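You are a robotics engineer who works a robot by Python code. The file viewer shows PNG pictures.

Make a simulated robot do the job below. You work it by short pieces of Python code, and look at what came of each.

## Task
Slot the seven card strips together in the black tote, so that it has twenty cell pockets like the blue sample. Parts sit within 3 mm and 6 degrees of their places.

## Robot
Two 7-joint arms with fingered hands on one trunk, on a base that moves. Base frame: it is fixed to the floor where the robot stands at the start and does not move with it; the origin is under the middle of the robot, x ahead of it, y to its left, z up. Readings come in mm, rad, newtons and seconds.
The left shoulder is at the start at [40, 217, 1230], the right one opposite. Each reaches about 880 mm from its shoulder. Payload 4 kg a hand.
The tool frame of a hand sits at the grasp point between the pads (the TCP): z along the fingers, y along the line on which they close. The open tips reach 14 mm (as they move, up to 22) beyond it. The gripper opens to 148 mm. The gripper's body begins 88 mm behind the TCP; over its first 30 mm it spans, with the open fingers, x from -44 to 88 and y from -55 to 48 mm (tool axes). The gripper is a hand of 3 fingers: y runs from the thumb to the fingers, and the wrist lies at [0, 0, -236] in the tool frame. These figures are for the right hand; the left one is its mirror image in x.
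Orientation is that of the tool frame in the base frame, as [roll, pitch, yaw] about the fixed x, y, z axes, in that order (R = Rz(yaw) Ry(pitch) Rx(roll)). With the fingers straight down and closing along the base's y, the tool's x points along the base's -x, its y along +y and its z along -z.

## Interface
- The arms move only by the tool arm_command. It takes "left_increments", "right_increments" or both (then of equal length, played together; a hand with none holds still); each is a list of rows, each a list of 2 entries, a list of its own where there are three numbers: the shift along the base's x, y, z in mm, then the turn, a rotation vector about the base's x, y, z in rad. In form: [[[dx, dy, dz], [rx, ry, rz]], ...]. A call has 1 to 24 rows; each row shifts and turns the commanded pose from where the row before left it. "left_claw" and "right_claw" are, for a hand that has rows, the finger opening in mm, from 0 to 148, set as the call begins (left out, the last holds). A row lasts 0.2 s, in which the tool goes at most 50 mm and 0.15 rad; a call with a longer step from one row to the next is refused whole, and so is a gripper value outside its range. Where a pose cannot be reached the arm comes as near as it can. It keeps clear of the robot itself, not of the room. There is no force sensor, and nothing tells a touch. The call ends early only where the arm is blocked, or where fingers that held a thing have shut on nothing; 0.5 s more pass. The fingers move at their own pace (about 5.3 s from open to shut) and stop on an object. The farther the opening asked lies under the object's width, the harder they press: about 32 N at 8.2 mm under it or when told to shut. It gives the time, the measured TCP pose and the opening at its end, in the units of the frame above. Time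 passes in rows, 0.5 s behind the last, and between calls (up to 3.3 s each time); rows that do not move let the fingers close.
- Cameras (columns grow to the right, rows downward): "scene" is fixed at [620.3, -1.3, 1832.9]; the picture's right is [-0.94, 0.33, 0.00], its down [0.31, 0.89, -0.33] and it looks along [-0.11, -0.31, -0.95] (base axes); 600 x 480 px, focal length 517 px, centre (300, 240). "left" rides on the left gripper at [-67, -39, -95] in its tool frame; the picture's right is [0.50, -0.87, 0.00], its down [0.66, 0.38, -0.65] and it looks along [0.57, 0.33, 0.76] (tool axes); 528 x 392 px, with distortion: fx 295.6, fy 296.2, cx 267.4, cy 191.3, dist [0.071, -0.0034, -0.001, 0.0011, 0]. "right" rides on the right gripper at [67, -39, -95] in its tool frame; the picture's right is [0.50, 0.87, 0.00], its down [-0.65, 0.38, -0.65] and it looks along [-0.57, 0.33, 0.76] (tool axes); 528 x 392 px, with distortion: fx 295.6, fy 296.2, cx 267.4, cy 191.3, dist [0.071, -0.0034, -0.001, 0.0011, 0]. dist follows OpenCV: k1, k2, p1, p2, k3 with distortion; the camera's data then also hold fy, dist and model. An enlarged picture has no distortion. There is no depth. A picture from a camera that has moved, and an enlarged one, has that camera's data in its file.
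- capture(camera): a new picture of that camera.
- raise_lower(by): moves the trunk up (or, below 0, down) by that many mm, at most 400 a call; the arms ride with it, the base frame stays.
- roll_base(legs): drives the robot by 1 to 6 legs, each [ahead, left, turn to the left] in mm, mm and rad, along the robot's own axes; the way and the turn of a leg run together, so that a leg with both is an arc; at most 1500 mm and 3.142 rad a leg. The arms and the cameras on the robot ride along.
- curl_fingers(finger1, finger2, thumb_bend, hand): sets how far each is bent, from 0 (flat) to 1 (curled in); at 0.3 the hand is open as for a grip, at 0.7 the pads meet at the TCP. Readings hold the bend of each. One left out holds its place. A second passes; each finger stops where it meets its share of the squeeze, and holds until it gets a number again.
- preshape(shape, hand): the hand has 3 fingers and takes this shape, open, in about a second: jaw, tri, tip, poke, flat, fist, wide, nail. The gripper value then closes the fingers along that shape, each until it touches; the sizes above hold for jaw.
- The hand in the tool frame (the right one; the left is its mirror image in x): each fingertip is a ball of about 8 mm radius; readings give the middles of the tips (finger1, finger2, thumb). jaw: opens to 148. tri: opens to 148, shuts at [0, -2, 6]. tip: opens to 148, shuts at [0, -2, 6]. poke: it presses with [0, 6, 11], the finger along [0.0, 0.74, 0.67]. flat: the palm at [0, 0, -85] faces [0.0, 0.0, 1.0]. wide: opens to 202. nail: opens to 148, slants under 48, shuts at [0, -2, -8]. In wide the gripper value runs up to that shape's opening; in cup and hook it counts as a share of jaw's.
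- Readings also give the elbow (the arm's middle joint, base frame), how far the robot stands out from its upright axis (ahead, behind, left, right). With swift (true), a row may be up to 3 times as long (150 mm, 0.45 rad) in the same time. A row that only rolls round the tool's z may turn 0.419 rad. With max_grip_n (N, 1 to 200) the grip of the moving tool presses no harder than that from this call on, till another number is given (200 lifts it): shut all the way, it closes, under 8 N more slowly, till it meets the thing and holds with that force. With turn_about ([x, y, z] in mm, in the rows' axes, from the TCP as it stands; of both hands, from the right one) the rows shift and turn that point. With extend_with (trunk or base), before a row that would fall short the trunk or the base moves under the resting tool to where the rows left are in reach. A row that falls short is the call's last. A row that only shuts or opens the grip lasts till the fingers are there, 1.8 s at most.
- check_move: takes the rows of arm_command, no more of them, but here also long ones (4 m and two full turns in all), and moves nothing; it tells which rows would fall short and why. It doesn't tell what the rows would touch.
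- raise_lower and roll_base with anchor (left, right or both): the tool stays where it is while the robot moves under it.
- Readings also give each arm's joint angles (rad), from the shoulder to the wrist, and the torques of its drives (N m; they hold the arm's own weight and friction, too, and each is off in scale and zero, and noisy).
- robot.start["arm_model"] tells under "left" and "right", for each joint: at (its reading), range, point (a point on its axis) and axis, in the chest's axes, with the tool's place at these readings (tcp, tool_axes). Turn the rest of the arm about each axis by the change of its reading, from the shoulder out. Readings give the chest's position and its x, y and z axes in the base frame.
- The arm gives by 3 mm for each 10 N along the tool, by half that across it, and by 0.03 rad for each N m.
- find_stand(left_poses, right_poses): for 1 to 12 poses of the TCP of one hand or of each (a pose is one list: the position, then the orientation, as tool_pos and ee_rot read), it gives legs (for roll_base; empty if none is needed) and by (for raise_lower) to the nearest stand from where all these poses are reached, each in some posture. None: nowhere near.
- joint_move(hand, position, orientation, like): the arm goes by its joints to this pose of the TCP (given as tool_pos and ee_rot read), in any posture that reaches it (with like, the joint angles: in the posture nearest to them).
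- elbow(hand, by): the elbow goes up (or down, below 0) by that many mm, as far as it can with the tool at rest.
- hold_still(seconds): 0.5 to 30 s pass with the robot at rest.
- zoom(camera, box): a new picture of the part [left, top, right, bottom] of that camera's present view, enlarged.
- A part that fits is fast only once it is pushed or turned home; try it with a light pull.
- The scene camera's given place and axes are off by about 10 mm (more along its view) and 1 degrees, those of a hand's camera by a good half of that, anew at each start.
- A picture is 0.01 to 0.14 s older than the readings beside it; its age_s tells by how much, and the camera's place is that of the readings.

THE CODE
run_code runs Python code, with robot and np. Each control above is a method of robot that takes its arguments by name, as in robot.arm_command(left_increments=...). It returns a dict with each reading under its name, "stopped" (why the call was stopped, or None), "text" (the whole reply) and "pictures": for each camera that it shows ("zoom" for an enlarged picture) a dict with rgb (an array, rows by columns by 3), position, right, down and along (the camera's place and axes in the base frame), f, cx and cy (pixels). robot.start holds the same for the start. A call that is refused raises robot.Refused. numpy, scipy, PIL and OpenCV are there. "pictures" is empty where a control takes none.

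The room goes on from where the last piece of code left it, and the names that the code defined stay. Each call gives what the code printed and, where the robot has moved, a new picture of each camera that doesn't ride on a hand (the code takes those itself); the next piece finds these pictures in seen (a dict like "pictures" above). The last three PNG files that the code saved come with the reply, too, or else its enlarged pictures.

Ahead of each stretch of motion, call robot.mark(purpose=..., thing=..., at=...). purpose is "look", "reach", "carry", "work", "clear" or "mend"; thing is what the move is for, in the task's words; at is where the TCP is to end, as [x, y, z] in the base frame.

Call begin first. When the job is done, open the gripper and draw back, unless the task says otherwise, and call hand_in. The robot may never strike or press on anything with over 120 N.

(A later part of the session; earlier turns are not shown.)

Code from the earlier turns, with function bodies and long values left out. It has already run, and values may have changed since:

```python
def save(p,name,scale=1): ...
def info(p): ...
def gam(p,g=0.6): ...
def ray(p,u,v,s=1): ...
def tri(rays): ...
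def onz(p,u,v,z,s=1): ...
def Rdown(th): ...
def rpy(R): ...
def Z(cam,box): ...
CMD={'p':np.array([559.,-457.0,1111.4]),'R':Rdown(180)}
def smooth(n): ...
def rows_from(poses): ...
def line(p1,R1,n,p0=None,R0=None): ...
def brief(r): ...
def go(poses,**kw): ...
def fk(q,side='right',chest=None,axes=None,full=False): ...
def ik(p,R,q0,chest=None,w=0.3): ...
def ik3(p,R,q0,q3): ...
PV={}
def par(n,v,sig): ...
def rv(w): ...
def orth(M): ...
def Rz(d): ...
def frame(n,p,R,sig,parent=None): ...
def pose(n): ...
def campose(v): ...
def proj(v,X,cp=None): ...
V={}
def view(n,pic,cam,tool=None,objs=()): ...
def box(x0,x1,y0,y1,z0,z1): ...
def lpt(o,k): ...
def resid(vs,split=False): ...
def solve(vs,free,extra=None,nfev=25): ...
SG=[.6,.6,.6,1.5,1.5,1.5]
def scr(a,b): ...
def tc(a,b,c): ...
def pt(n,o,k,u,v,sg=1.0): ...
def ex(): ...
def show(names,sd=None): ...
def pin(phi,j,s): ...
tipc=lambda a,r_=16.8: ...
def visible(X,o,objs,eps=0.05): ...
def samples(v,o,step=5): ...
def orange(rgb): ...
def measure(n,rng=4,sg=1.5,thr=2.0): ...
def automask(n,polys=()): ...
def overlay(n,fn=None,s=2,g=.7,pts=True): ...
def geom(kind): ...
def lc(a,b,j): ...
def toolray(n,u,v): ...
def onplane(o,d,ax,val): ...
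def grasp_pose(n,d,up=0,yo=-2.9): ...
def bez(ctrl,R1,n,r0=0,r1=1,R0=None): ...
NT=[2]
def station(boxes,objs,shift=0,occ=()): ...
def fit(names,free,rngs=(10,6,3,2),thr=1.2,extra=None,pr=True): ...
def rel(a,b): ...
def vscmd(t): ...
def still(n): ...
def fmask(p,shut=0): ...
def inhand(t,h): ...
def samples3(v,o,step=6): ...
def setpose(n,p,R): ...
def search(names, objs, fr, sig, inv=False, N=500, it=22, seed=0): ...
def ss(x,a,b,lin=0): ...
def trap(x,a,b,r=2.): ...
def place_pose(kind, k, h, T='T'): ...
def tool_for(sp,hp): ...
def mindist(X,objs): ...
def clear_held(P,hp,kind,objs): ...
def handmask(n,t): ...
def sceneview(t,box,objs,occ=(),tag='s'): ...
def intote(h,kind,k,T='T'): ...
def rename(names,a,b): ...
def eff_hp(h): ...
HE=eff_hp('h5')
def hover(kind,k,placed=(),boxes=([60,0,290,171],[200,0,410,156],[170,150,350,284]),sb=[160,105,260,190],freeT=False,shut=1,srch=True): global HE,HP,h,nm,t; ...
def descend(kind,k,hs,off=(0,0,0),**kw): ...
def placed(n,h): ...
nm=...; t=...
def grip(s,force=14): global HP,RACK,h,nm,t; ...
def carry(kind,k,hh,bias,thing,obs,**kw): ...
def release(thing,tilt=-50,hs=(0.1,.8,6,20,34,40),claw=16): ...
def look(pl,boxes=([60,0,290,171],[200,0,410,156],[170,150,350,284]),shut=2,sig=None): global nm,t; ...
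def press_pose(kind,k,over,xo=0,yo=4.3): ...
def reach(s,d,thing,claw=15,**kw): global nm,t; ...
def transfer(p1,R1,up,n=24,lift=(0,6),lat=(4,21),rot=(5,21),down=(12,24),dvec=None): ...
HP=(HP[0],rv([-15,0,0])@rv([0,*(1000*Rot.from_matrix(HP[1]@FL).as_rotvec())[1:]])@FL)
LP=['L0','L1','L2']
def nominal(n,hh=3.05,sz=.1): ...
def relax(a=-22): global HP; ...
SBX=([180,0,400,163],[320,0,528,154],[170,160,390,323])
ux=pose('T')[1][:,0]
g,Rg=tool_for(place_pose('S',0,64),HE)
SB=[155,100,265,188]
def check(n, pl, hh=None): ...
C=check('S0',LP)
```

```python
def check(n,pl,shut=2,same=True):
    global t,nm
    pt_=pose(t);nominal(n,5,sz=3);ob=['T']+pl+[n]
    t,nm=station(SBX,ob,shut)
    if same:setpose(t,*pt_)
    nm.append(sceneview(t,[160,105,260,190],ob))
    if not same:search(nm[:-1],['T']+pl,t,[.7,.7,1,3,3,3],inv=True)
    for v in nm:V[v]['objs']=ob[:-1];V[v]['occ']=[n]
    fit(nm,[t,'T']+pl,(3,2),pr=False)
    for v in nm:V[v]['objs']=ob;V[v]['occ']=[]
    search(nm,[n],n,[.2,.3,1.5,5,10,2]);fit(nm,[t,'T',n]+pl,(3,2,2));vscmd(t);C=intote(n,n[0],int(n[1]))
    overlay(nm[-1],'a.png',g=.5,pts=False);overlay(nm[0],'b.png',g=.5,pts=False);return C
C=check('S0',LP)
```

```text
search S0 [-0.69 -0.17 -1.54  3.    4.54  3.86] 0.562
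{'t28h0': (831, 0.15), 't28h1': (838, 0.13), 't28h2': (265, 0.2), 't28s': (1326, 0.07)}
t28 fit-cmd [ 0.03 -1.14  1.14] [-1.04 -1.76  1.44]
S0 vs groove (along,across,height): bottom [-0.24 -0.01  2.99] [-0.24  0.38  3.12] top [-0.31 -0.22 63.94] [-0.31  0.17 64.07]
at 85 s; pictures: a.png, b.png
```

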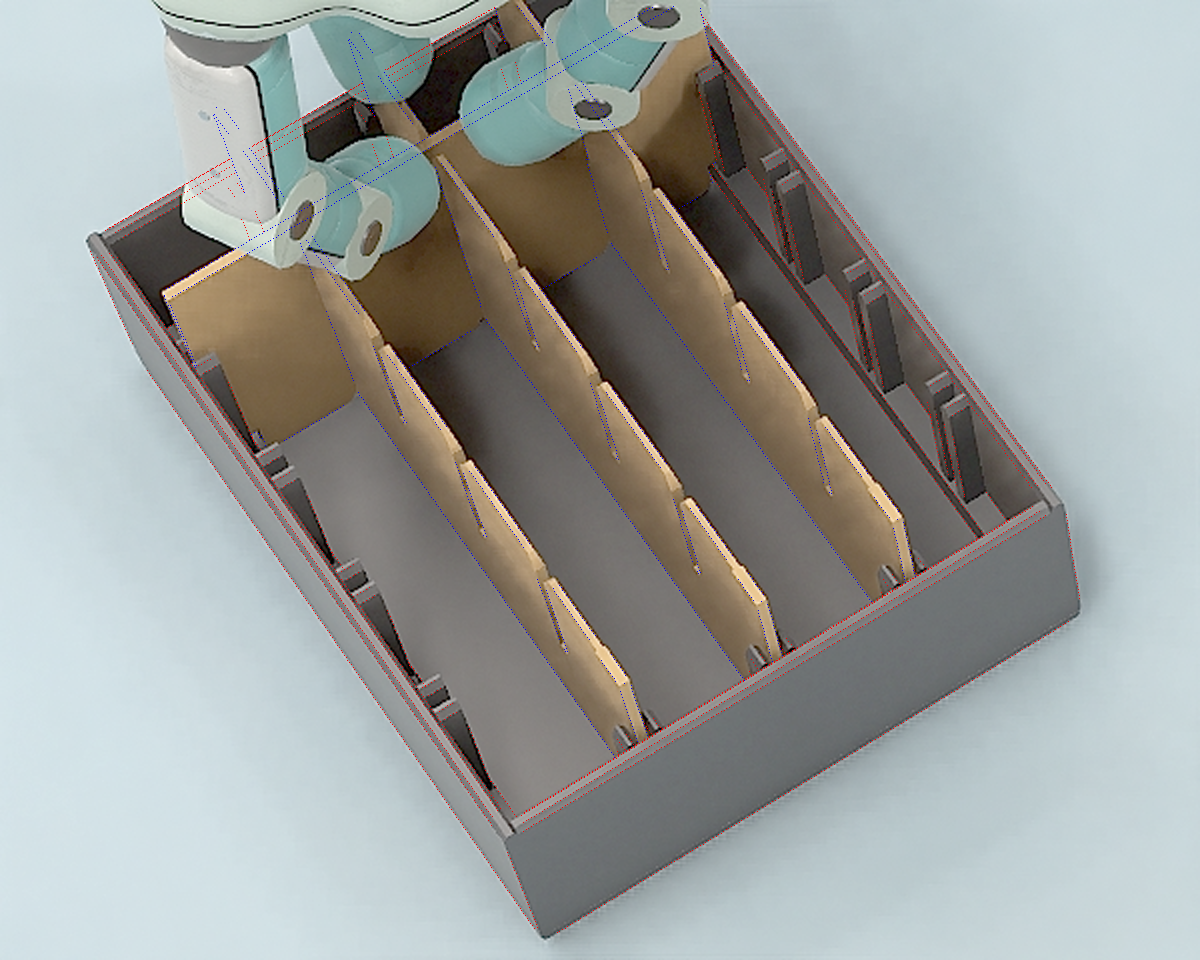

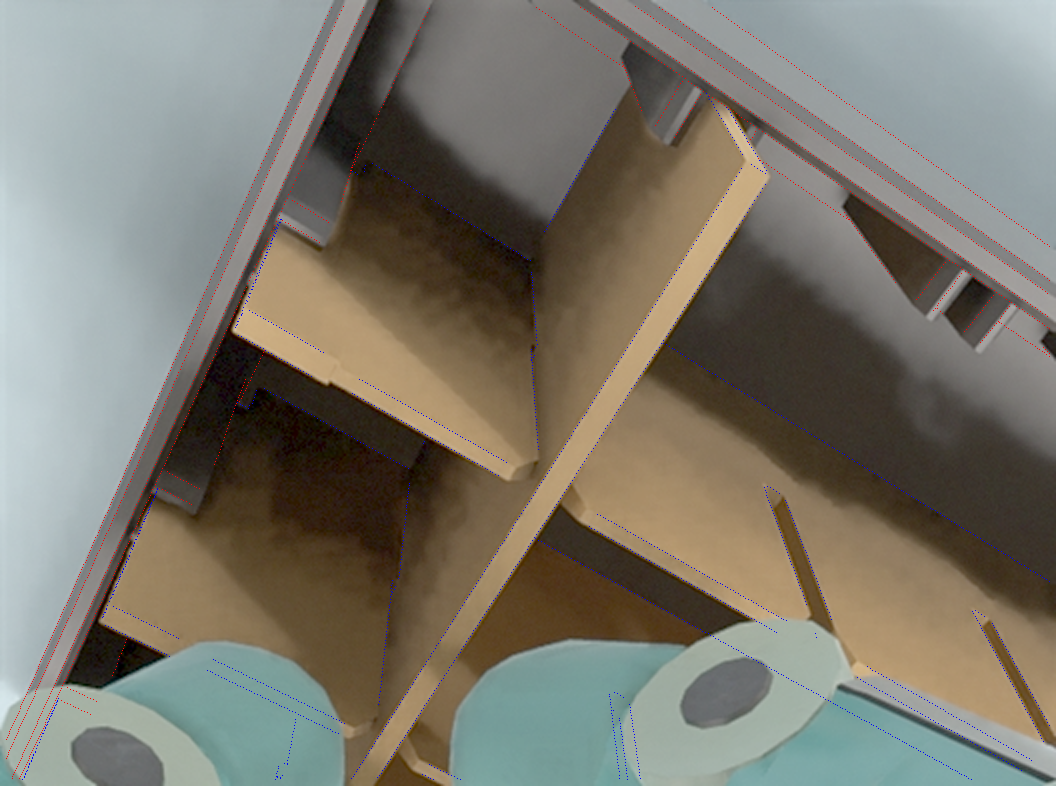

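```python
def lockin(n):
    p,R=pose(n);nominal(n);setpose(n,p,R)
lockin('S0');PL=LP+['S0']
r=reach('s4',7.2,'second short card strip',n=22,lift=(0,4),lat=(1,16),rot=(2,16),down=(13,22))
p,_=rel(t,'s4');assert abs(p[1]+2.4)<1.2 and abs(p[0])<2 and -3<p[2]<.8
r=grip('s4');assert -6<HP[0][2]<-.8
relax(-28);BS=(np.array([-0.3,-0.8,0.7]),[0,2.5,0.5])
r=carry('S',1,70,BS,'second short card strip',PL,n=21,lift=(0,7),lat=(3,19),rot=(5,18),down=(14,21))
assert not r['stopped']
C=hover('S',1,PL,boxes=SBX,sb=SB,freeT=True)
overlay(nm[-1],'a.png',g=.5,pts=False);overlay(nm[0],'b.png',g=.5)
```

```text
every row is in reach
right fingertips at the last pose, as now bent (base frame): [[669.0, -94.0, 915.0], [693.0, -96.0, 915.0], [679.0, -117.0, 915.0]]
t 90.2 stopped None pos [ 681.2 -102.8  920.5] meas-cmd [ 0.53 -1.37  1.02] rot err mrad [-2.65 -2.93  1.59]
 gap 15.3 tips [[12.9, 6.6, 6.0], [-13.4, 7.2, 6.1], [0.6, -16.1, 6.1]] 
 q [ 1.42  0.16 -1.58  1.45 -2.33  1.89  2.34] tau [18.81 -0.57  5.57  1.09  0.17 -0.02 -0.11] elbow [ 571.7 -353.3 1176. ] chest [ 173.8 -107.9 1227.9]
search t29 [-0.05  0.05  0.57 -4.4   1.21  2.26] 0.564
{'t29h0': (292, 0.16), 't29h1': (215, 0.1), 't29h2': (222, 0.09)}
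t29 fit-cmd [-0.02 -0.87  0.84] [-4.64 -1.88  3.14]
s4 in tool [ 0.02 -1.9  -0.37] [-2.47  2.12  0.57]
t 91.6 stopped None pos [ 681.3 -102.9  920.5] meas-cmd [ 0.63 -1.47  1.02] rot err mrad [-2.48 -0.94  1.6 ]
 gap 2.4 tips [[4.9, 3.5, 5.4], [-5.1, 4.7, 5.2], [0.1, -8.4, 5.7]] 
 q [ 1.42  0.16 -1.58  1.44 -2.33  1.89  2.34] tau [19.08 -1.06  5.57  1.25  0.12  0.05 -0.12] elbow [ 571.7 -353.3 1176. ] chest [ 173.8 -107.9 1227.9]
search h30 [ -0.23  -0.93  -0.03  22.99 -19.71  -3.77] 0.457
{'t30h0': (305, 0.17), 't30h1': (224, 0.1), 't30h2': (238, 0.15)}
h30 in tool [ 0.2  -3.14 -1.66] [-25.65 -16.87   4.12]
[ 28.  27.  27.  30.  41.  62.  88. 119. 159. 191. 144.  98.  54.  27.  25.  22.  18.  13.   9.   6.   5.]
every row is in reach
right fingertips at the last pose, as now bent (base frame): [[625.0, -558.0, 976.0], [635.0, -555.0, 976.0], [633.0, -569.0, 976.0]]
t 96.9 stopped None pos [ 631.7 -561.1  981.2] meas-cmd [ 0.43 -1.02  0.8 ] rot err mrad [-1.05  0.24 -3.02]
 gap 1.9 tips [[4.9, 4.4, 4.8], [-5.1, 4.7, 5.2], [0.1, -8.4, 5.7]] 
 q [ 1.64  1.2  -1.7   1.69 -2.16  1.84  1.2 ] tau [12.19 -1.8   6.16  0.9   0.   -0.01 -0.05] elbow [ 368.8 -655.7 1235.4] chest [ 172.2 -109.7 1229.5]
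search t31 [-0.97 -0.26  0.36 -1.46 -1.56 -1.06] 0.56
search h31 [ -0.08   0.68  -0.39  -5.26  -9.21 -12.02] 0.545
{'t31h0': (1119, 0.17), 't31h1': (725, 0.11), 't31h2': (160, 0.18), 't31s': (1240, 0.08)}
t31 fit-cmd [-0.83 -0.89  0.38] [-1.56  1.4  -0.93]
h31 in tool [ 0.22 -2.92 -1.52] [-22.52 -24.4   15.2 ]
T [ 628.01 -550.78  851.9 ] [ 0.    0.   15.66] d [ 11.01   9.22 -28.1    0.     0.01  11.53] sd 
h31 vs groove (along,across,height): bottom [-0.08  0.89 69.07] [-0.09 -0.48 70.  ] top [ -0.59   1.35 130.02] [ -0.6   -0.03 130.95]
at 97 s; pictures: scene, a.png, b.png
```

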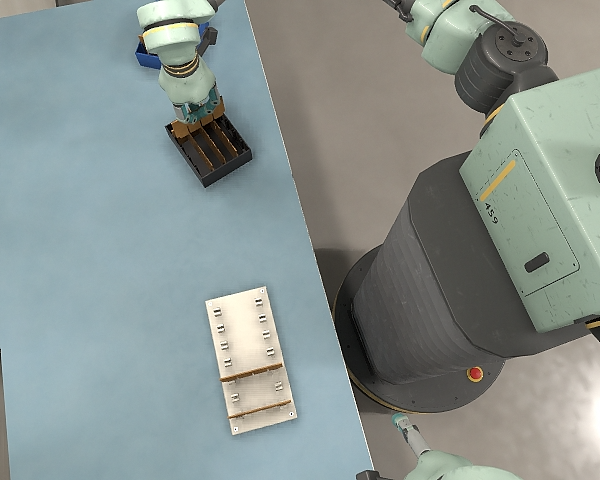

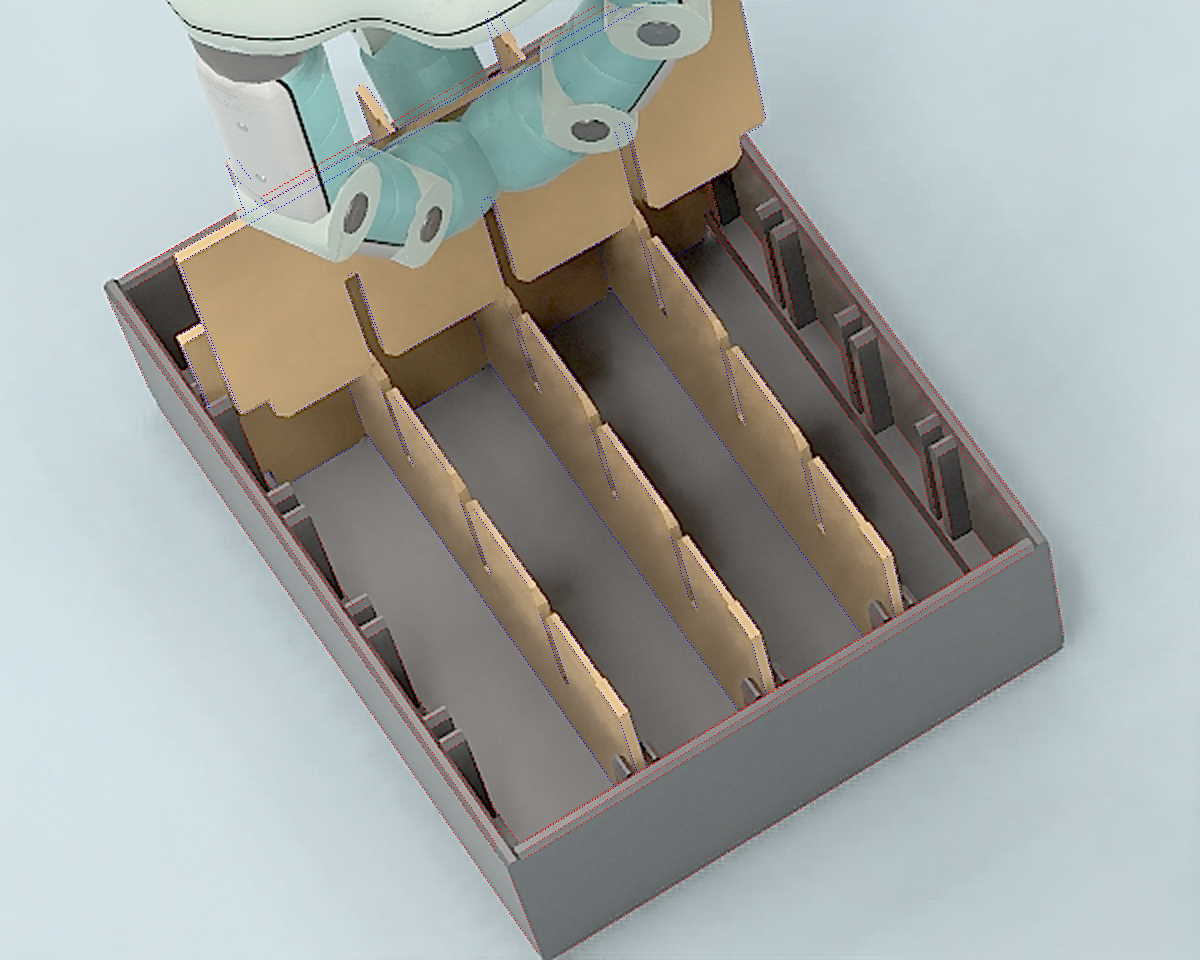

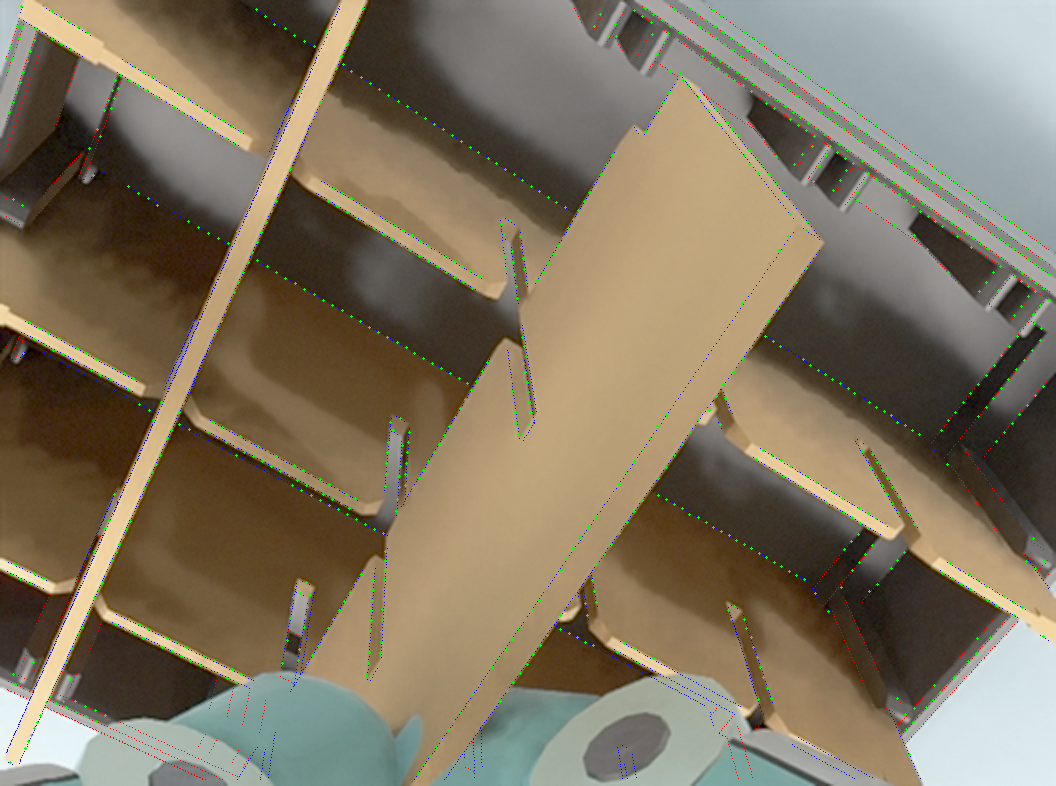

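```python
def insert_short(k,thing):
    global r,C,PL
    low=3.05+16.0-HP[0][2]
    robot.mark(purpose='work',thing=thing,at=tool_for(place_pose('S',k,low),HE)[0].tolist())
    r=descend('S',k,[68,65.5,63,60,55.5,50,44.5,40.5,38],off=-.15*ux);assert not r['stopped']
    C=hover('S',k,PL,boxes=SBX,sb=SB,freeT=True);overlay(nm[-1],'a.png',g=.5,pts=False)
    assert np.abs(C[:2,:2]).max()<1.1 and np.abs(C[:2,2]-38).max()<1.5
    r=descend('S',k,[37.2,35.5,33.3,31,28,24.5,low+1.2,low]);assert not r['stopped']
    C=hover('S',k,PL,boxes=SBX,sb=SB,freeT=True);overlay(nm[-1],'a.png',g=.5,pts=False)
    assert np.abs(C[:2,:2]).max()<.8 and np.abs(C[:2,2]-low).max()<1.5
    robot.mark(purpose='clear',thing=thing,at=CMD['p'].tolist())
    r=go(still(1),right_claw=15)
    C=check(f'S{k}',PL)
insert_short(1,'second short card strip')
```

```text
t 99.1 stopped None pos [ 632.1 -561.3  949.6] meas-cmd [ 0.29 -0.72  0.72] rot err mrad [-3.3  -0.75 -4.52]
 gap 1.9 tips [[4.9, 4.4, 4.8], [-5.1, 4.7, 5.2], [0.1, -8.4, 5.7]] 
 q [ 1.56  1.19 -1.7   1.67 -2.15  1.76  1.22] tau [12.2  -0.27  6.02  0.36  0.07 -0.04 -0.06] elbow [ 373.5 -651.7 1225. ] chest [ 172.2 -109.7 1229.5]
search t32 [-1.04 -0.27  1.   -4.48 -0.06 -2.6 ] 0.552
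search h32 [-0.02 -0.12  0.18  3.29  2.27 -0.37] 0.53
{'t32h0': (1069, 0.16), 't32h1': (839, 0.11), 't32h2': (261, 0.22), 't32s': (1159, 0.08)}
t32 fit-cmd [-0.89 -1.06  1.  ] [-2.28  0.55 -4.25]
h32 in tool [ 0.19 -2.9  -1.48] [-22.85 -23.75  15.4 ]
T [ 628.01 -550.78  851.9 ] [ 0.    0.   15.67] d [ 11.01   9.22 -28.1    0.     0.01  11.69] sd 
h32 vs groove (along,across,height): bottom [-0.26  0.06 38.58] [-0.26 -0.35 38.57] top [-0.26  0.1  99.53] [-0.26 -0.32 99.53]
t 101.1 stopped None pos [ 629.9 -561.5  932.5] meas-cmd [-2.11 -1.1   1.62] rot err mrad [-3.76  2.25 -1.25]
 gap 1.9 tips [[4.9, 4.4, 4.8], [-5.1, 4.7, 5.2], [0.1, -8.4, 5.7]] 
 q [ 1.52  1.18 -1.7   1.66 -2.15  1.72  1.24] tau [12.49 -0.23  5.81  0.21  0.05 -0.02  0.02] elbow [ 374.7 -652.3 1221.6] chest [ 172.2 -109.7 1229.5]
search t33 [-0.5   0.43  1.16  0.11  1.87  0.27] 0.546
search h33 [ 0.11 -0.12  0.3   3.04  8.22 -0.64] 0.559
{'t33h0': (1013, 0.14), 't33h1': (861, 0.1), 't33h2': (301, 0.17), 't33s': (1071, 0.08)}
t33 fit-cmd [-0.64 -1.24  1.66] [-1.99  1.33  0.25]
h33 in tool [ 0.18 -2.93 -1.54] [-25.33 -21.52  17.69]
T [ 628.01 -550.78  851.9 ] [ 0.    0.   15.65] d [ 11.01   9.22 -28.1    0.     0.01  11.4 ] sd 
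h33 vs groove (along,across,height): bottom [ 0.04 -0.22 21.46] [ 0.04  0.05 21.14] top [ 0.22 -0.4  82.41] [ 0.22 -0.12 82.09]
t 102.3 stopped None pos [ 630.  -561.5  932.3] meas-cmd [-2.01 -1.1   1.42] rot err mrad [-3.76  2.25 -1.25]
 gap 14.8 tips [[12.8, 8.1, 6.5], [-12.9, 6.8, 5.6], [-0.5, -14.9, 5.7]] 
 q [ 1.52  1.18 -1.7   1.66 -2.15  1.72  1.24] tau [12.95  0.51  5.92  0.56  0.06  0.04 -0.07] elbow [ 374.7 -652.3 1221.6] chest [ 172.2 -109.7 1229.5]
search S1 [ 0.05 -0.31 -1.73  8.64 14.05  3.54] 0.605
{'t34h0': (913, 0.15), 't34h1': (766, 0.1), 't34h2': (238, 0.16), 't34s': (1109, 0.07)}
t34 fit-cmd [-0.63 -1.32  1.39] [-2.45  0.98  0.14]
S1 vs groove (along,across,height): bottom [0.08 0.41 2.99] [0.08 0.5  3.17] top [-0.01 -0.27 63.94] [-0.01 -0.19 64.12]
at 102 s; pictures: scene, a.png, b.png
```

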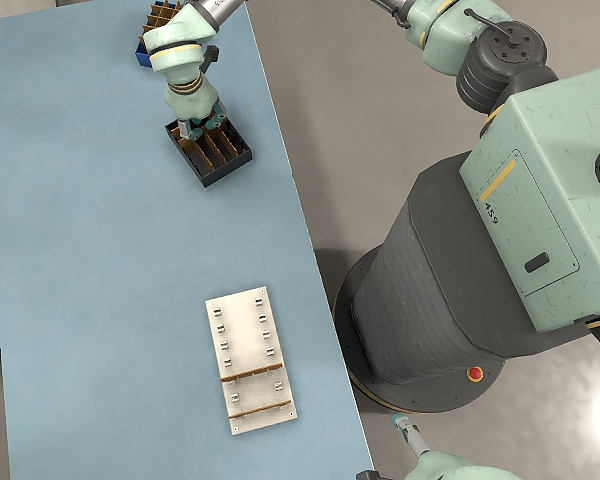

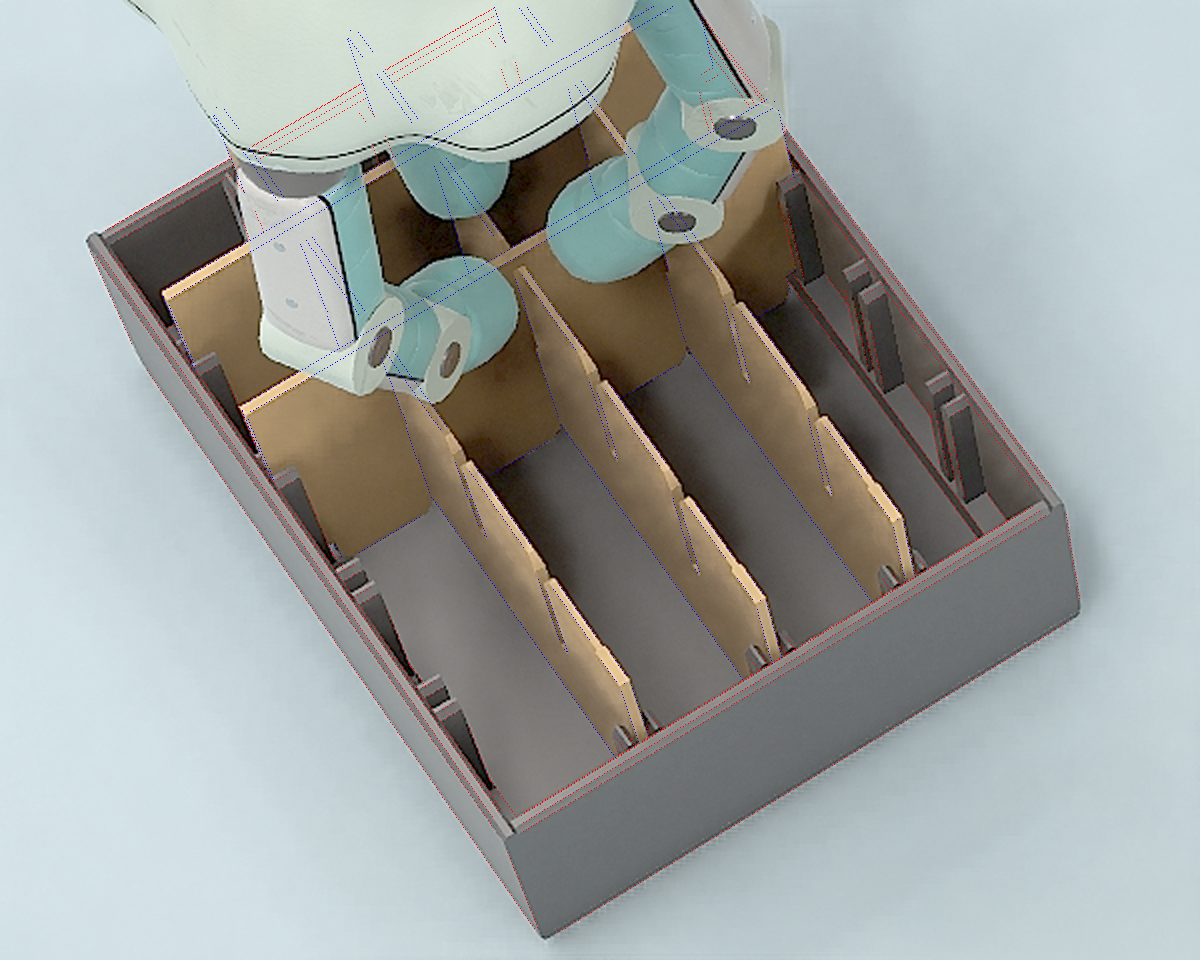

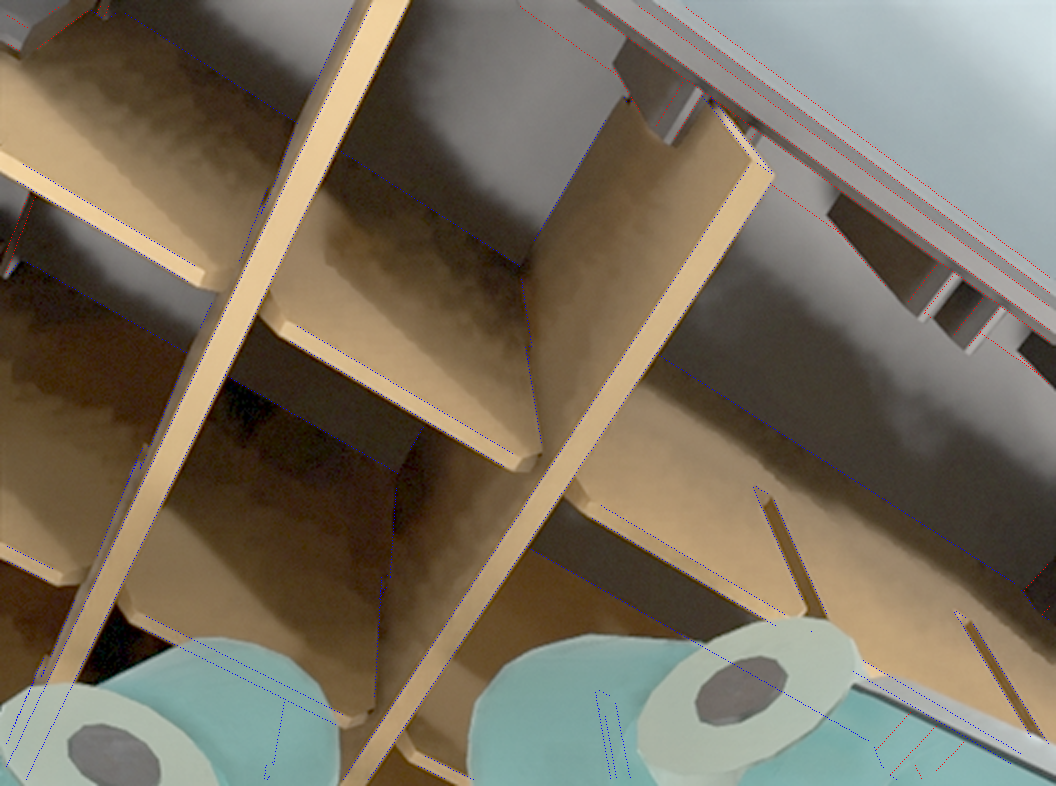

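```python
lockin('S1');PL=LP+['S0','S1']
r=reach('s5',7.2,'third short card strip',n=22,lift=(0,4),lat=(1,16),rot=(2,16),down=(13,22))
p,_=rel(t,'s5');assert abs(p[1]+2.4)<1.2 and abs(p[0])<2 and -3<p[2]<.8
r=grip('s5');assert -6<HP[0][2]<-.8
relax(-28);BS=(np.array([-0.6,-0.9,0.5]),[-1,2,0])
r=carry('S',2,70,BS,'third short card strip',PL,n=21,lift=(0,7),lat=(3,19),rot=(5,18),down=(14,21))
assert not r['stopped']
C=hover('S',2,PL,boxes=SBX,sb=SB,freeT=True)
overlay(nm[-1],'a.png',g=.5,pts=False);overlay(nm[0],'b.png',g=.5)
```

```text
every row is in reach
right fingertips at the last pose, as now bent (base frame): [[670.0, -65.0, 914.0], [696.0, -68.0, 914.0], [681.0, -89.0, 914.0]]
t 107.7 stopped None pos [683.  -74.  920.8] meas-cmd [-0.01 -0.7   1.18] rot err mrad [-4.44  5.04 -1.59]
 gap 15.1 tips [[12.8, 8.1, 6.5], [-12.9, 6.8, 5.6], [-0.5, -14.9, 5.7]] 
 q [ 1.41  0.12 -1.55  1.4  -2.3   1.84  2.36] tau [18.74 -0.76  5.47  1.61  0.12 -0.01 -0.1 ] elbow [ 571.  -341.2 1171.8] chest [ 173.6 -108.1 1228.6]
search t35 [ 0.13  0.48  0.6  -4.45 -2.76  0.73] 0.554
{'t35h0': (219, 0.2), 't35h1': (127, 0.13), 't35h2': (226, 0.12)}
t35 fit-cmd [-0.1  -1.26  0.84] [-4.35  6.15 -0.21]
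s5 in tool [-0.03 -1.56 -0.34] [-2.86 -5.84 -2.88]
t 109.2 stopped None pos [682.9 -74.  920.6] meas-cmd [-0.11 -0.7   0.98] rot err mrad [-4.44  5.04 -1.59]
 gap 1.2 tips [[5.6, 4.1, 5.9], [-4.2, 4.6, 4.7], [-0.6, -7.8, 5.6]] 
 q [ 1.41  0.12 -1.55  1.4  -2.3   1.84  2.36] tau [19.51 -1.08  5.52  1.14  0.15  0.03 -0.09] elbow [ 571.  -341.2 1171.8] chest [ 173.6 -108.1 1228.6]
search h36 [ -0.37   0.15  -0.12  26.34 -20.76  -1.23] 0.477
{'t36h0': (236, 0.19), 't36h1': (132, 0.16), 't36h2': (249, 0.1)}
h36 in tool [ 0.3  -2.16 -1.76] [-30.1  -23.85  -2.58]
[ 61.  61.  61.  65.  76.  97. 123. 155. 195. 219. 171. 124.  79.  43.  26.  22.  18.  14.   9.   6.   5.]
every row is in reach
right fingertips at the last pose, as now bent (base frame): [[617.0, -533.0, 976.0], [628.0, -530.0, 976.0], [626.0, -543.0, 976.0]]
t 114.6 stopped None pos [ 624.9 -534.9  980.8] meas-cmd [ 0.51 -0.97  0.29] rot err mrad [ 2.9  -3.   -4.03]
 gap 1.2 tips [[5.9, 5.9, 4.7], [-5.0, 4.7, 5.2], [-0.6, -7.8, 5.6]] 
 q [ 1.67  1.19 -1.73  1.77 -2.15  1.83  1.31] tau [13.21 -1.16  5.94  0.77 -0.02  0.13 -0.04] elbow [ 377.3 -652.7 1237.9] chest [ 173.1 -110.2 1229. ]
search t37 [-0.79 -0.09  0.29 -2.62  1.99 -3.04] 0.556
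search h37 [-0.02  0.68 -0.35 15.21 -1.36 -0.21] 0.547
{'t37h0': (1075, 0.15), 't37h1': (507, 0.1), 't37h2': (131, 0.14), 't37s': (1079, 0.08)}
t37 fit-cmd [-0.51 -0.87  0.53] [ 0.54 -1.61 -2.84]
h37 in tool [ 0.32 -1.95 -1.7 ] [-42.9  -23.9   -2.95]
T [ 628.02 -550.77  851.9 ] [ 0.    0.   15.66] d [ 11.02   9.23 -28.1    0.     0.01  11.59] sd 
h37 vs groove (along,across,height): bottom [ 0.27  1.68 69.73] [ 0.27  1.4  70.17] top [  0.03   0.74 130.68] [  0.03   0.46 131.11]
at 115 s; pictures: scene, a.png, b.png
```

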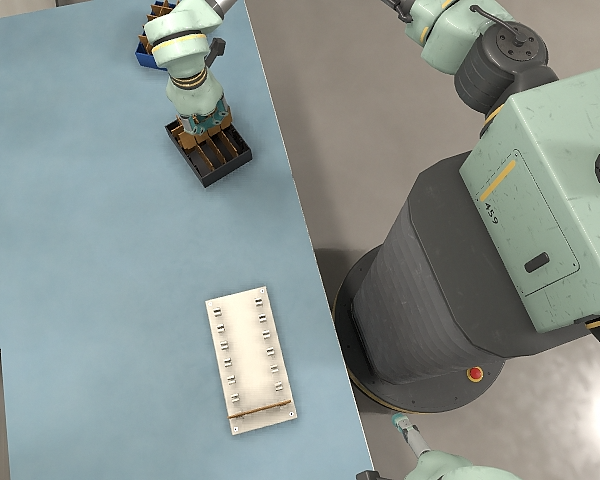

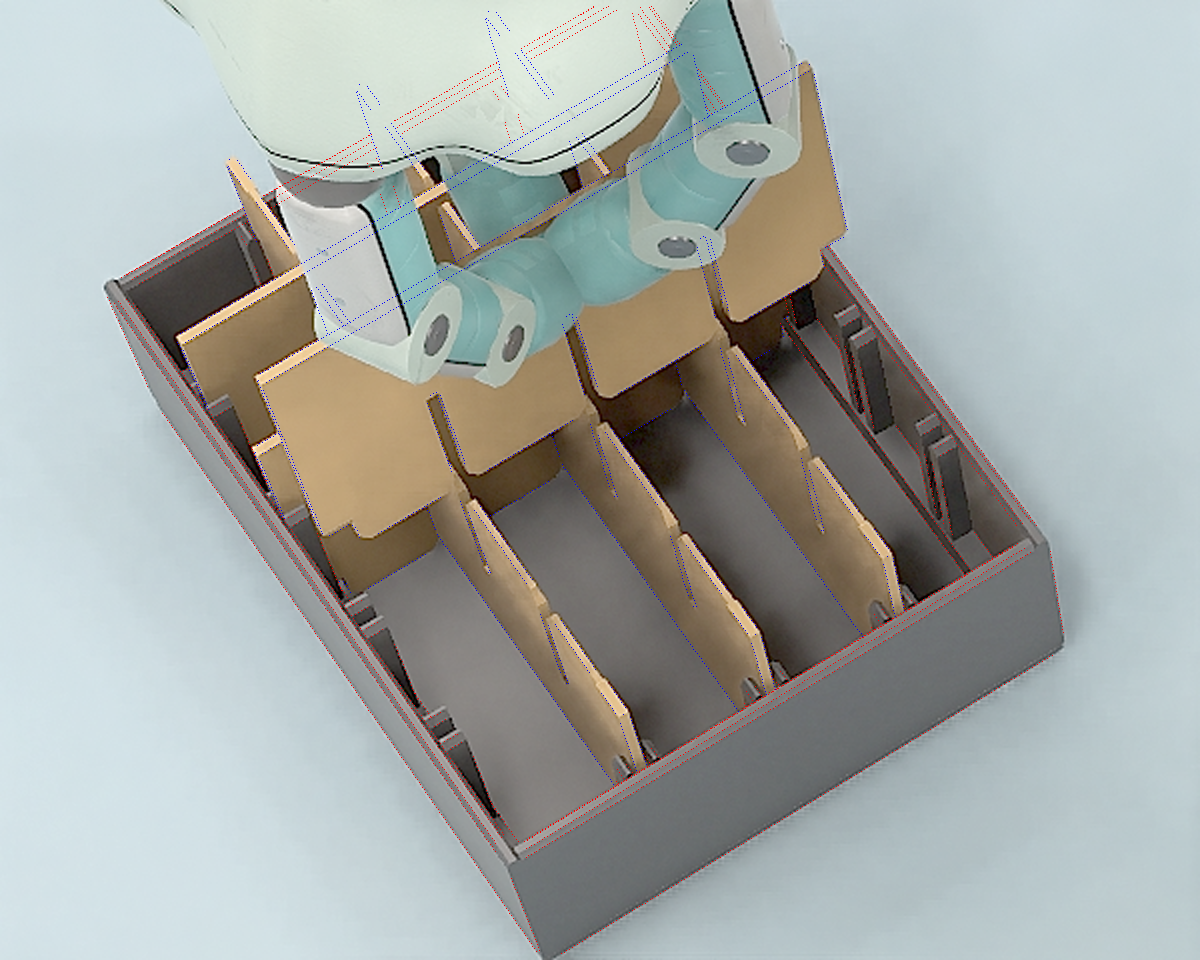

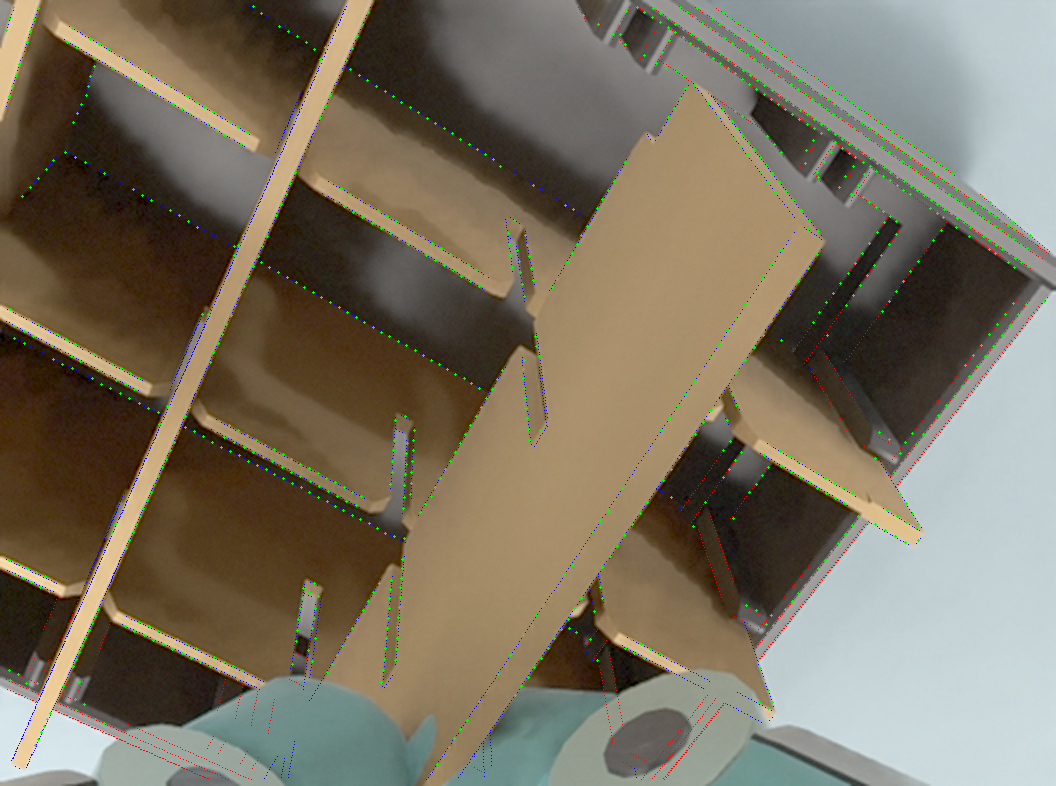

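```python
insert_short(2,'third short card strip')
```

```text
t 116.8 stopped None pos [ 623.9 -535.1  949.2] meas-cmd [-0.47 -0.5   0.68] rot err mrad [1.42 3.95 1.79]
 gap 1.2 tips [[5.9, 5.9, 4.7], [-5.0, 4.7, 5.2], [-0.6, -7.8, 5.6]] 
 q [ 1.59  1.17 -1.74  1.76 -2.17  1.76  1.34] tau [12.44 -1.2   6.01  0.41  0.   -0.03 -0.04] elbow [ 380.5 -650.6 1228.4] chest [ 173.  -110.3 1229. ]
search t38 [-1.03  0.29  0.57 -0.16 -1.93  1.59] 0.558
search h38 [-0.55 -0.   -0.06  0.22 -5.18 -1.93] 0.518
{'t38h0': (998, 0.15), 't38h1': (632, 0.1), 't38h2': (186, 0.12), 't38s': (961, 0.08)}
t38 fit-cmd [-0.74 -1.31  0.91] [0.04 5.1  2.45]
h38 in tool [ 0.9  -2.02 -1.87] [-44.8  -23.64  -2.71]
T [ 628.02 -550.77  851.9 ] [ 0.    0.   15.64] d [ 11.02   9.23 -28.1    0.     0.    11.11] sd 
h38 vs groove (along,across,height): bottom [-1.48 -0.56 38.94] [-1.49  0.05 38.17] top [-1.06 -0.75 99.89] [-1.06 -0.15 99.12]
Traceback (most recent call last):
  File "code51", line 1, in <module>
    insert_short(2,'third short card strip')
    ~~~~~~~~~~~~^^^^^^^^^^^^^^^^^^^^^^^^^^^^
  File "code49", line 7, in insert_short
    assert np.abs(C[:2,:2]).max()<1.1 and np.abs(C[:2,2]-38).max()<1.5
           ^^^^^^^^^^^^^^^^^^^^^^^^^^^^^^^^^^^^^^^^^^^^^^^^^^^^^^^^^^^
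AssertionError
at 117 s; pictures: scene, a.png
```

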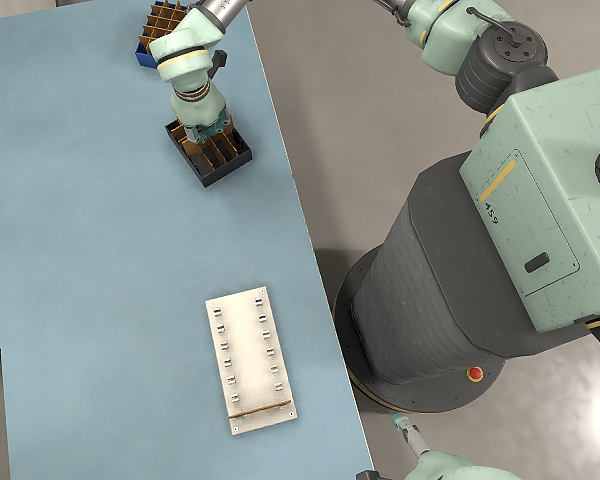

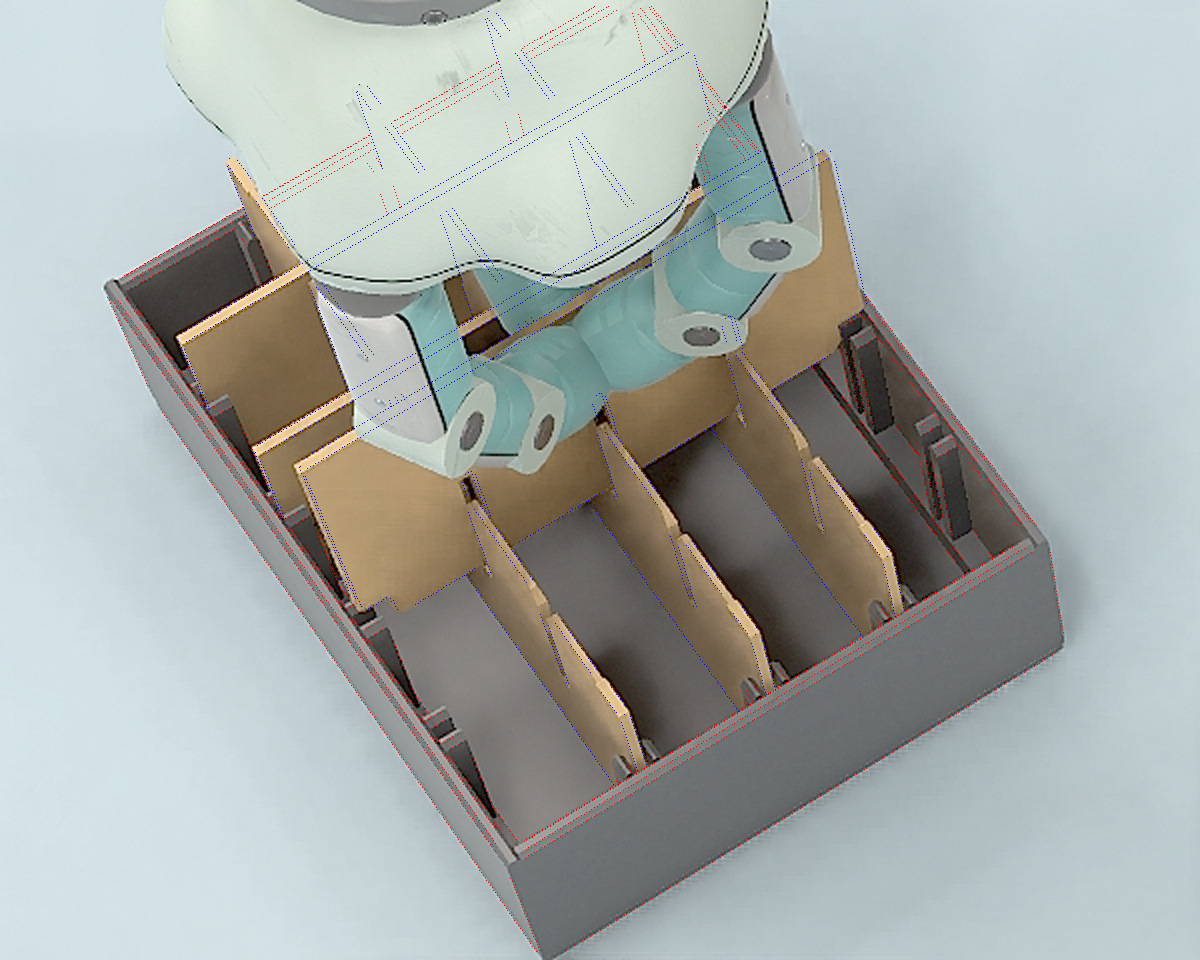

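```python
PV[h][:]=0
fit(nm,[t,h,'T']+PL,(3,2,2));inhand(t,h);HP=rel(t,h);HE=eff_hp(h);C=intote(h,'S',2)
overlay(nm[-1],'a.png',g=.5,pts=False);overlay(nm[0],'b.png',g=.5)
```

```text
{'t38h0': (1009, 0.15), 't38h1': (649, 0.1), 't38h2': (183, 0.17), 't38s': (967, 0.08)}
h38 in tool [ 0.31 -1.97 -1.75] [-44.47 -23.28  -2.97]
h38 vs groove (along,across,height): bottom [-0.91 -0.57 38.87] [-0.92  0.06 38.07] top [-0.47 -0.75 99.82] [-0.48 -0.12 99.02]
at 117 s; pictures: a.png, b.png
```

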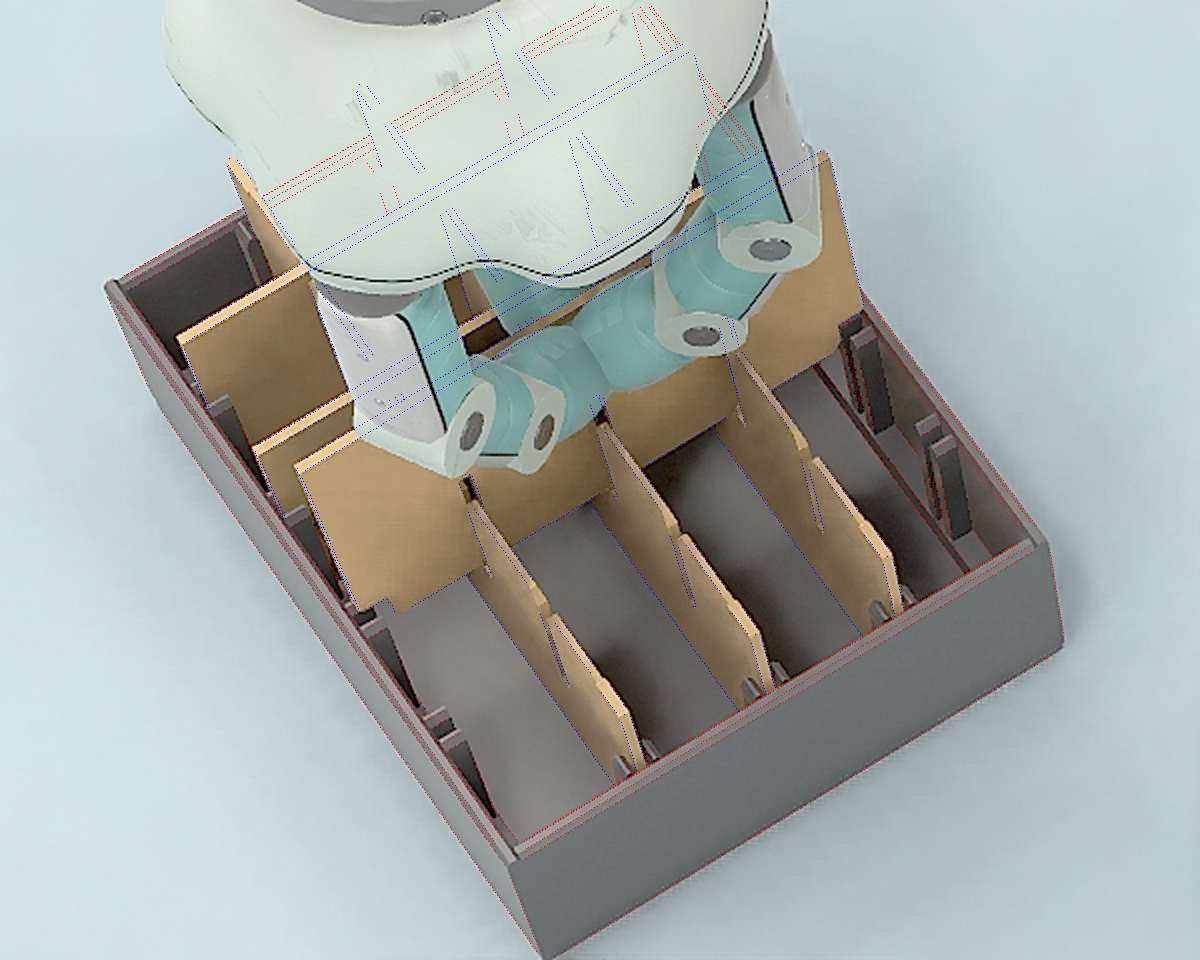

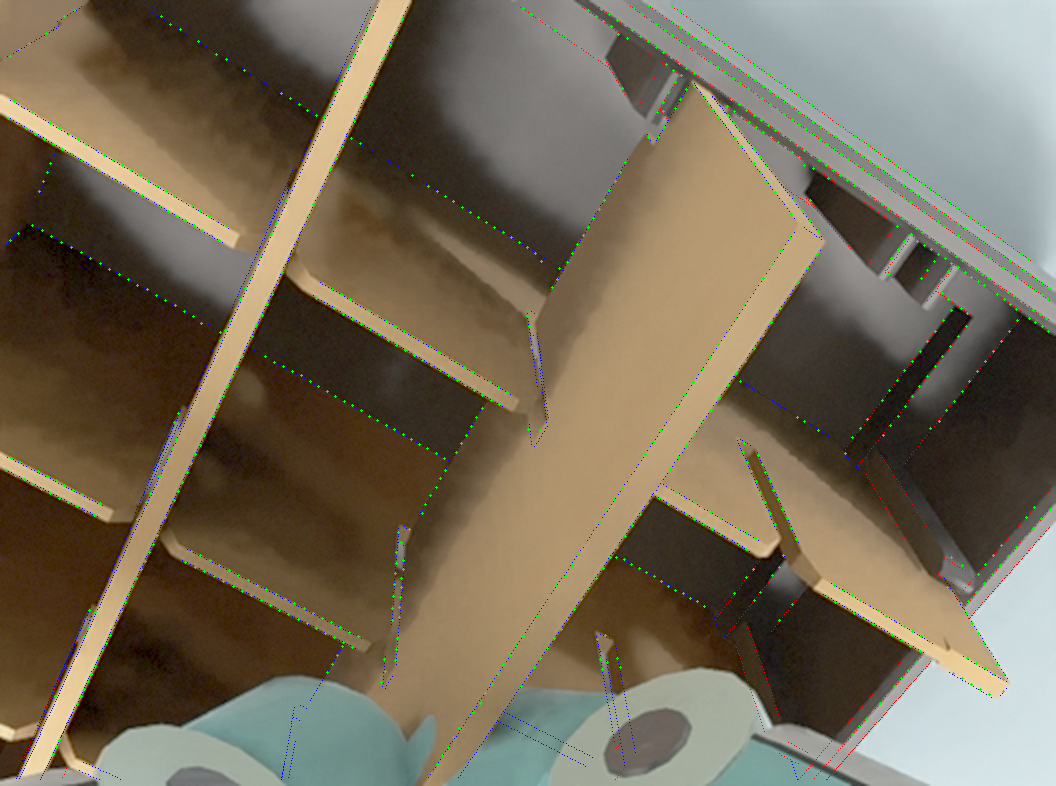

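```python
def hover2(k):
    global HP,HE
    hover('S',k,PL,boxes=SBX,sb=SB,freeT=True)
    cnt=lambda:sum(len(V[v]['edges'].get(h,[[]])[0]) for v in nm)
    a=cnt();keep={n:PV[n].copy() for n in [t,h,'T']+PL}
    PV[h][:]=0;fit(nm,[t,h,'T']+PL,(3,2,2),pr=False);b=cnt();print('edge points',a,b)
    if a>b:PV.update(keep)
    inhand(t,h);HP=rel(t,h);HE=eff_hp(h);overlay(nm[-1],'a.png',g=.5,pts=False);return intote(h,'S',k)
def finish_short(k,thing):
    global r,C
    low=3.05+16.0-HP[0][2]
    r=descend('S',k,[37.6,36,33.6,31,28,24.5,low+1.2,low]);assert not r['stopped']
    C=hover2(k)
    assert np.abs(C[:2,:2]).max()<.8 and np.abs(C[:2,2]-low).max()<1.5
    robot.mark(purpose='clear',thing=thing,at=CMD['p'].tolist())
    r=go(still(1),right_claw=15)
    C=check(f'S{k}',PL)
finish_short(2,'third short card strip')
```

```text
t 118.7 stopped None pos [ 624.  -534.5  932.9] meas-cmd [-0.75 -0.45  2.04] rot err mrad [-1.83  4.33 -0.35]
 gap 1.2 tips [[5.9, 5.9, 4.7], [-5.0, 4.7, 5.2], [-0.6, -7.8, 5.6]] 
 q [ 1.55  1.17 -1.73  1.76 -2.17  1.71  1.38] tau [12.45 -0.46  5.85  0.57  0.02 -0.06 -0.05] elbow [ 379.8 -648.9 1221.1] chest [ 173.  -110.3 1229. ]
search t39 [-0.6   0.9  -0.05 13.26  3.56  0.96] 0.492
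search h39 [-0.34  0.05 -0.25  1.45 -2.08  1.32] 0.531
{'t39h0': (1009, 0.16), 't39h1': (674, 0.1), 't39h2': (192, 0.15), 't39s': (857, 0.07)}
t39 fit-cmd [-0.38 -1.54  1.87] [-0.9   5.59 -0.38]
h39 in tool [ 0.31 -1.97 -1.69] [-47.73 -23.43  -5.52]
T [ 628.02 -550.77  851.9 ] [ 0.   -0.   15.65] d [ 11.02   9.23 -28.1    0.    -0.    11.33] sd 
h39 vs groove (along,across,height): bottom [ 0.26 -0.11 21.69] [ 0.26 -0.17 21.62] top [ 0.31 -0.26 82.65] [ 0.31 -0.32 82.57]
edge points 385 385
h39 in tool [ 0.31 -1.96 -1.69] [-47.72 -23.43  -5.51]
h39 vs groove (along,across,height): bottom [ 0.27 -0.12 21.7 ] [ 0.27 -0.17 21.62] top [ 0.31 -0.26 82.65] [ 0.31 -0.32 82.58]
t 119.8 stopped None pos [ 624.  -534.5  932.7] meas-cmd [-0.75 -0.45  1.84] rot err mrad [-1.83  4.33 -0.35]
 gap 15.6 tips [[12.3, 7.4, 5.3], [-13.6, 7.7, 5.4], [0.5, -16.2, 5.6]] 
 q [ 1.55  1.17 -1.73  1.76 -2.17  1.71  1.38] tau [12.88  0.05  5.78  0.74  0.02  0.05 -0.08] elbow [ 379.8 -648.9 1221.1] chest [ 173.  -110.3 1229. ]
search S2 [-0.64 -0.03 -1.62  3.34 10.95 -4.82] 0.614
{'t40h0': (847, 0.13), 't40h1': (612, 0.1), 't40h2': (131, 0.27), 't40s': (882, 0.07)}
t40 fit-cmd [-0.37 -1.59  1.37] [-1.09  5.33 -0.04]
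S2 vs groove (along,across,height): bottom [-0.82  0.59  3.44] [-0.82 -0.06  3.25] top [-0.72  0.37 64.39] [-0.72 -0.29 64.2 ]
at 120 s; pictures: scene, a.png, b.png
```

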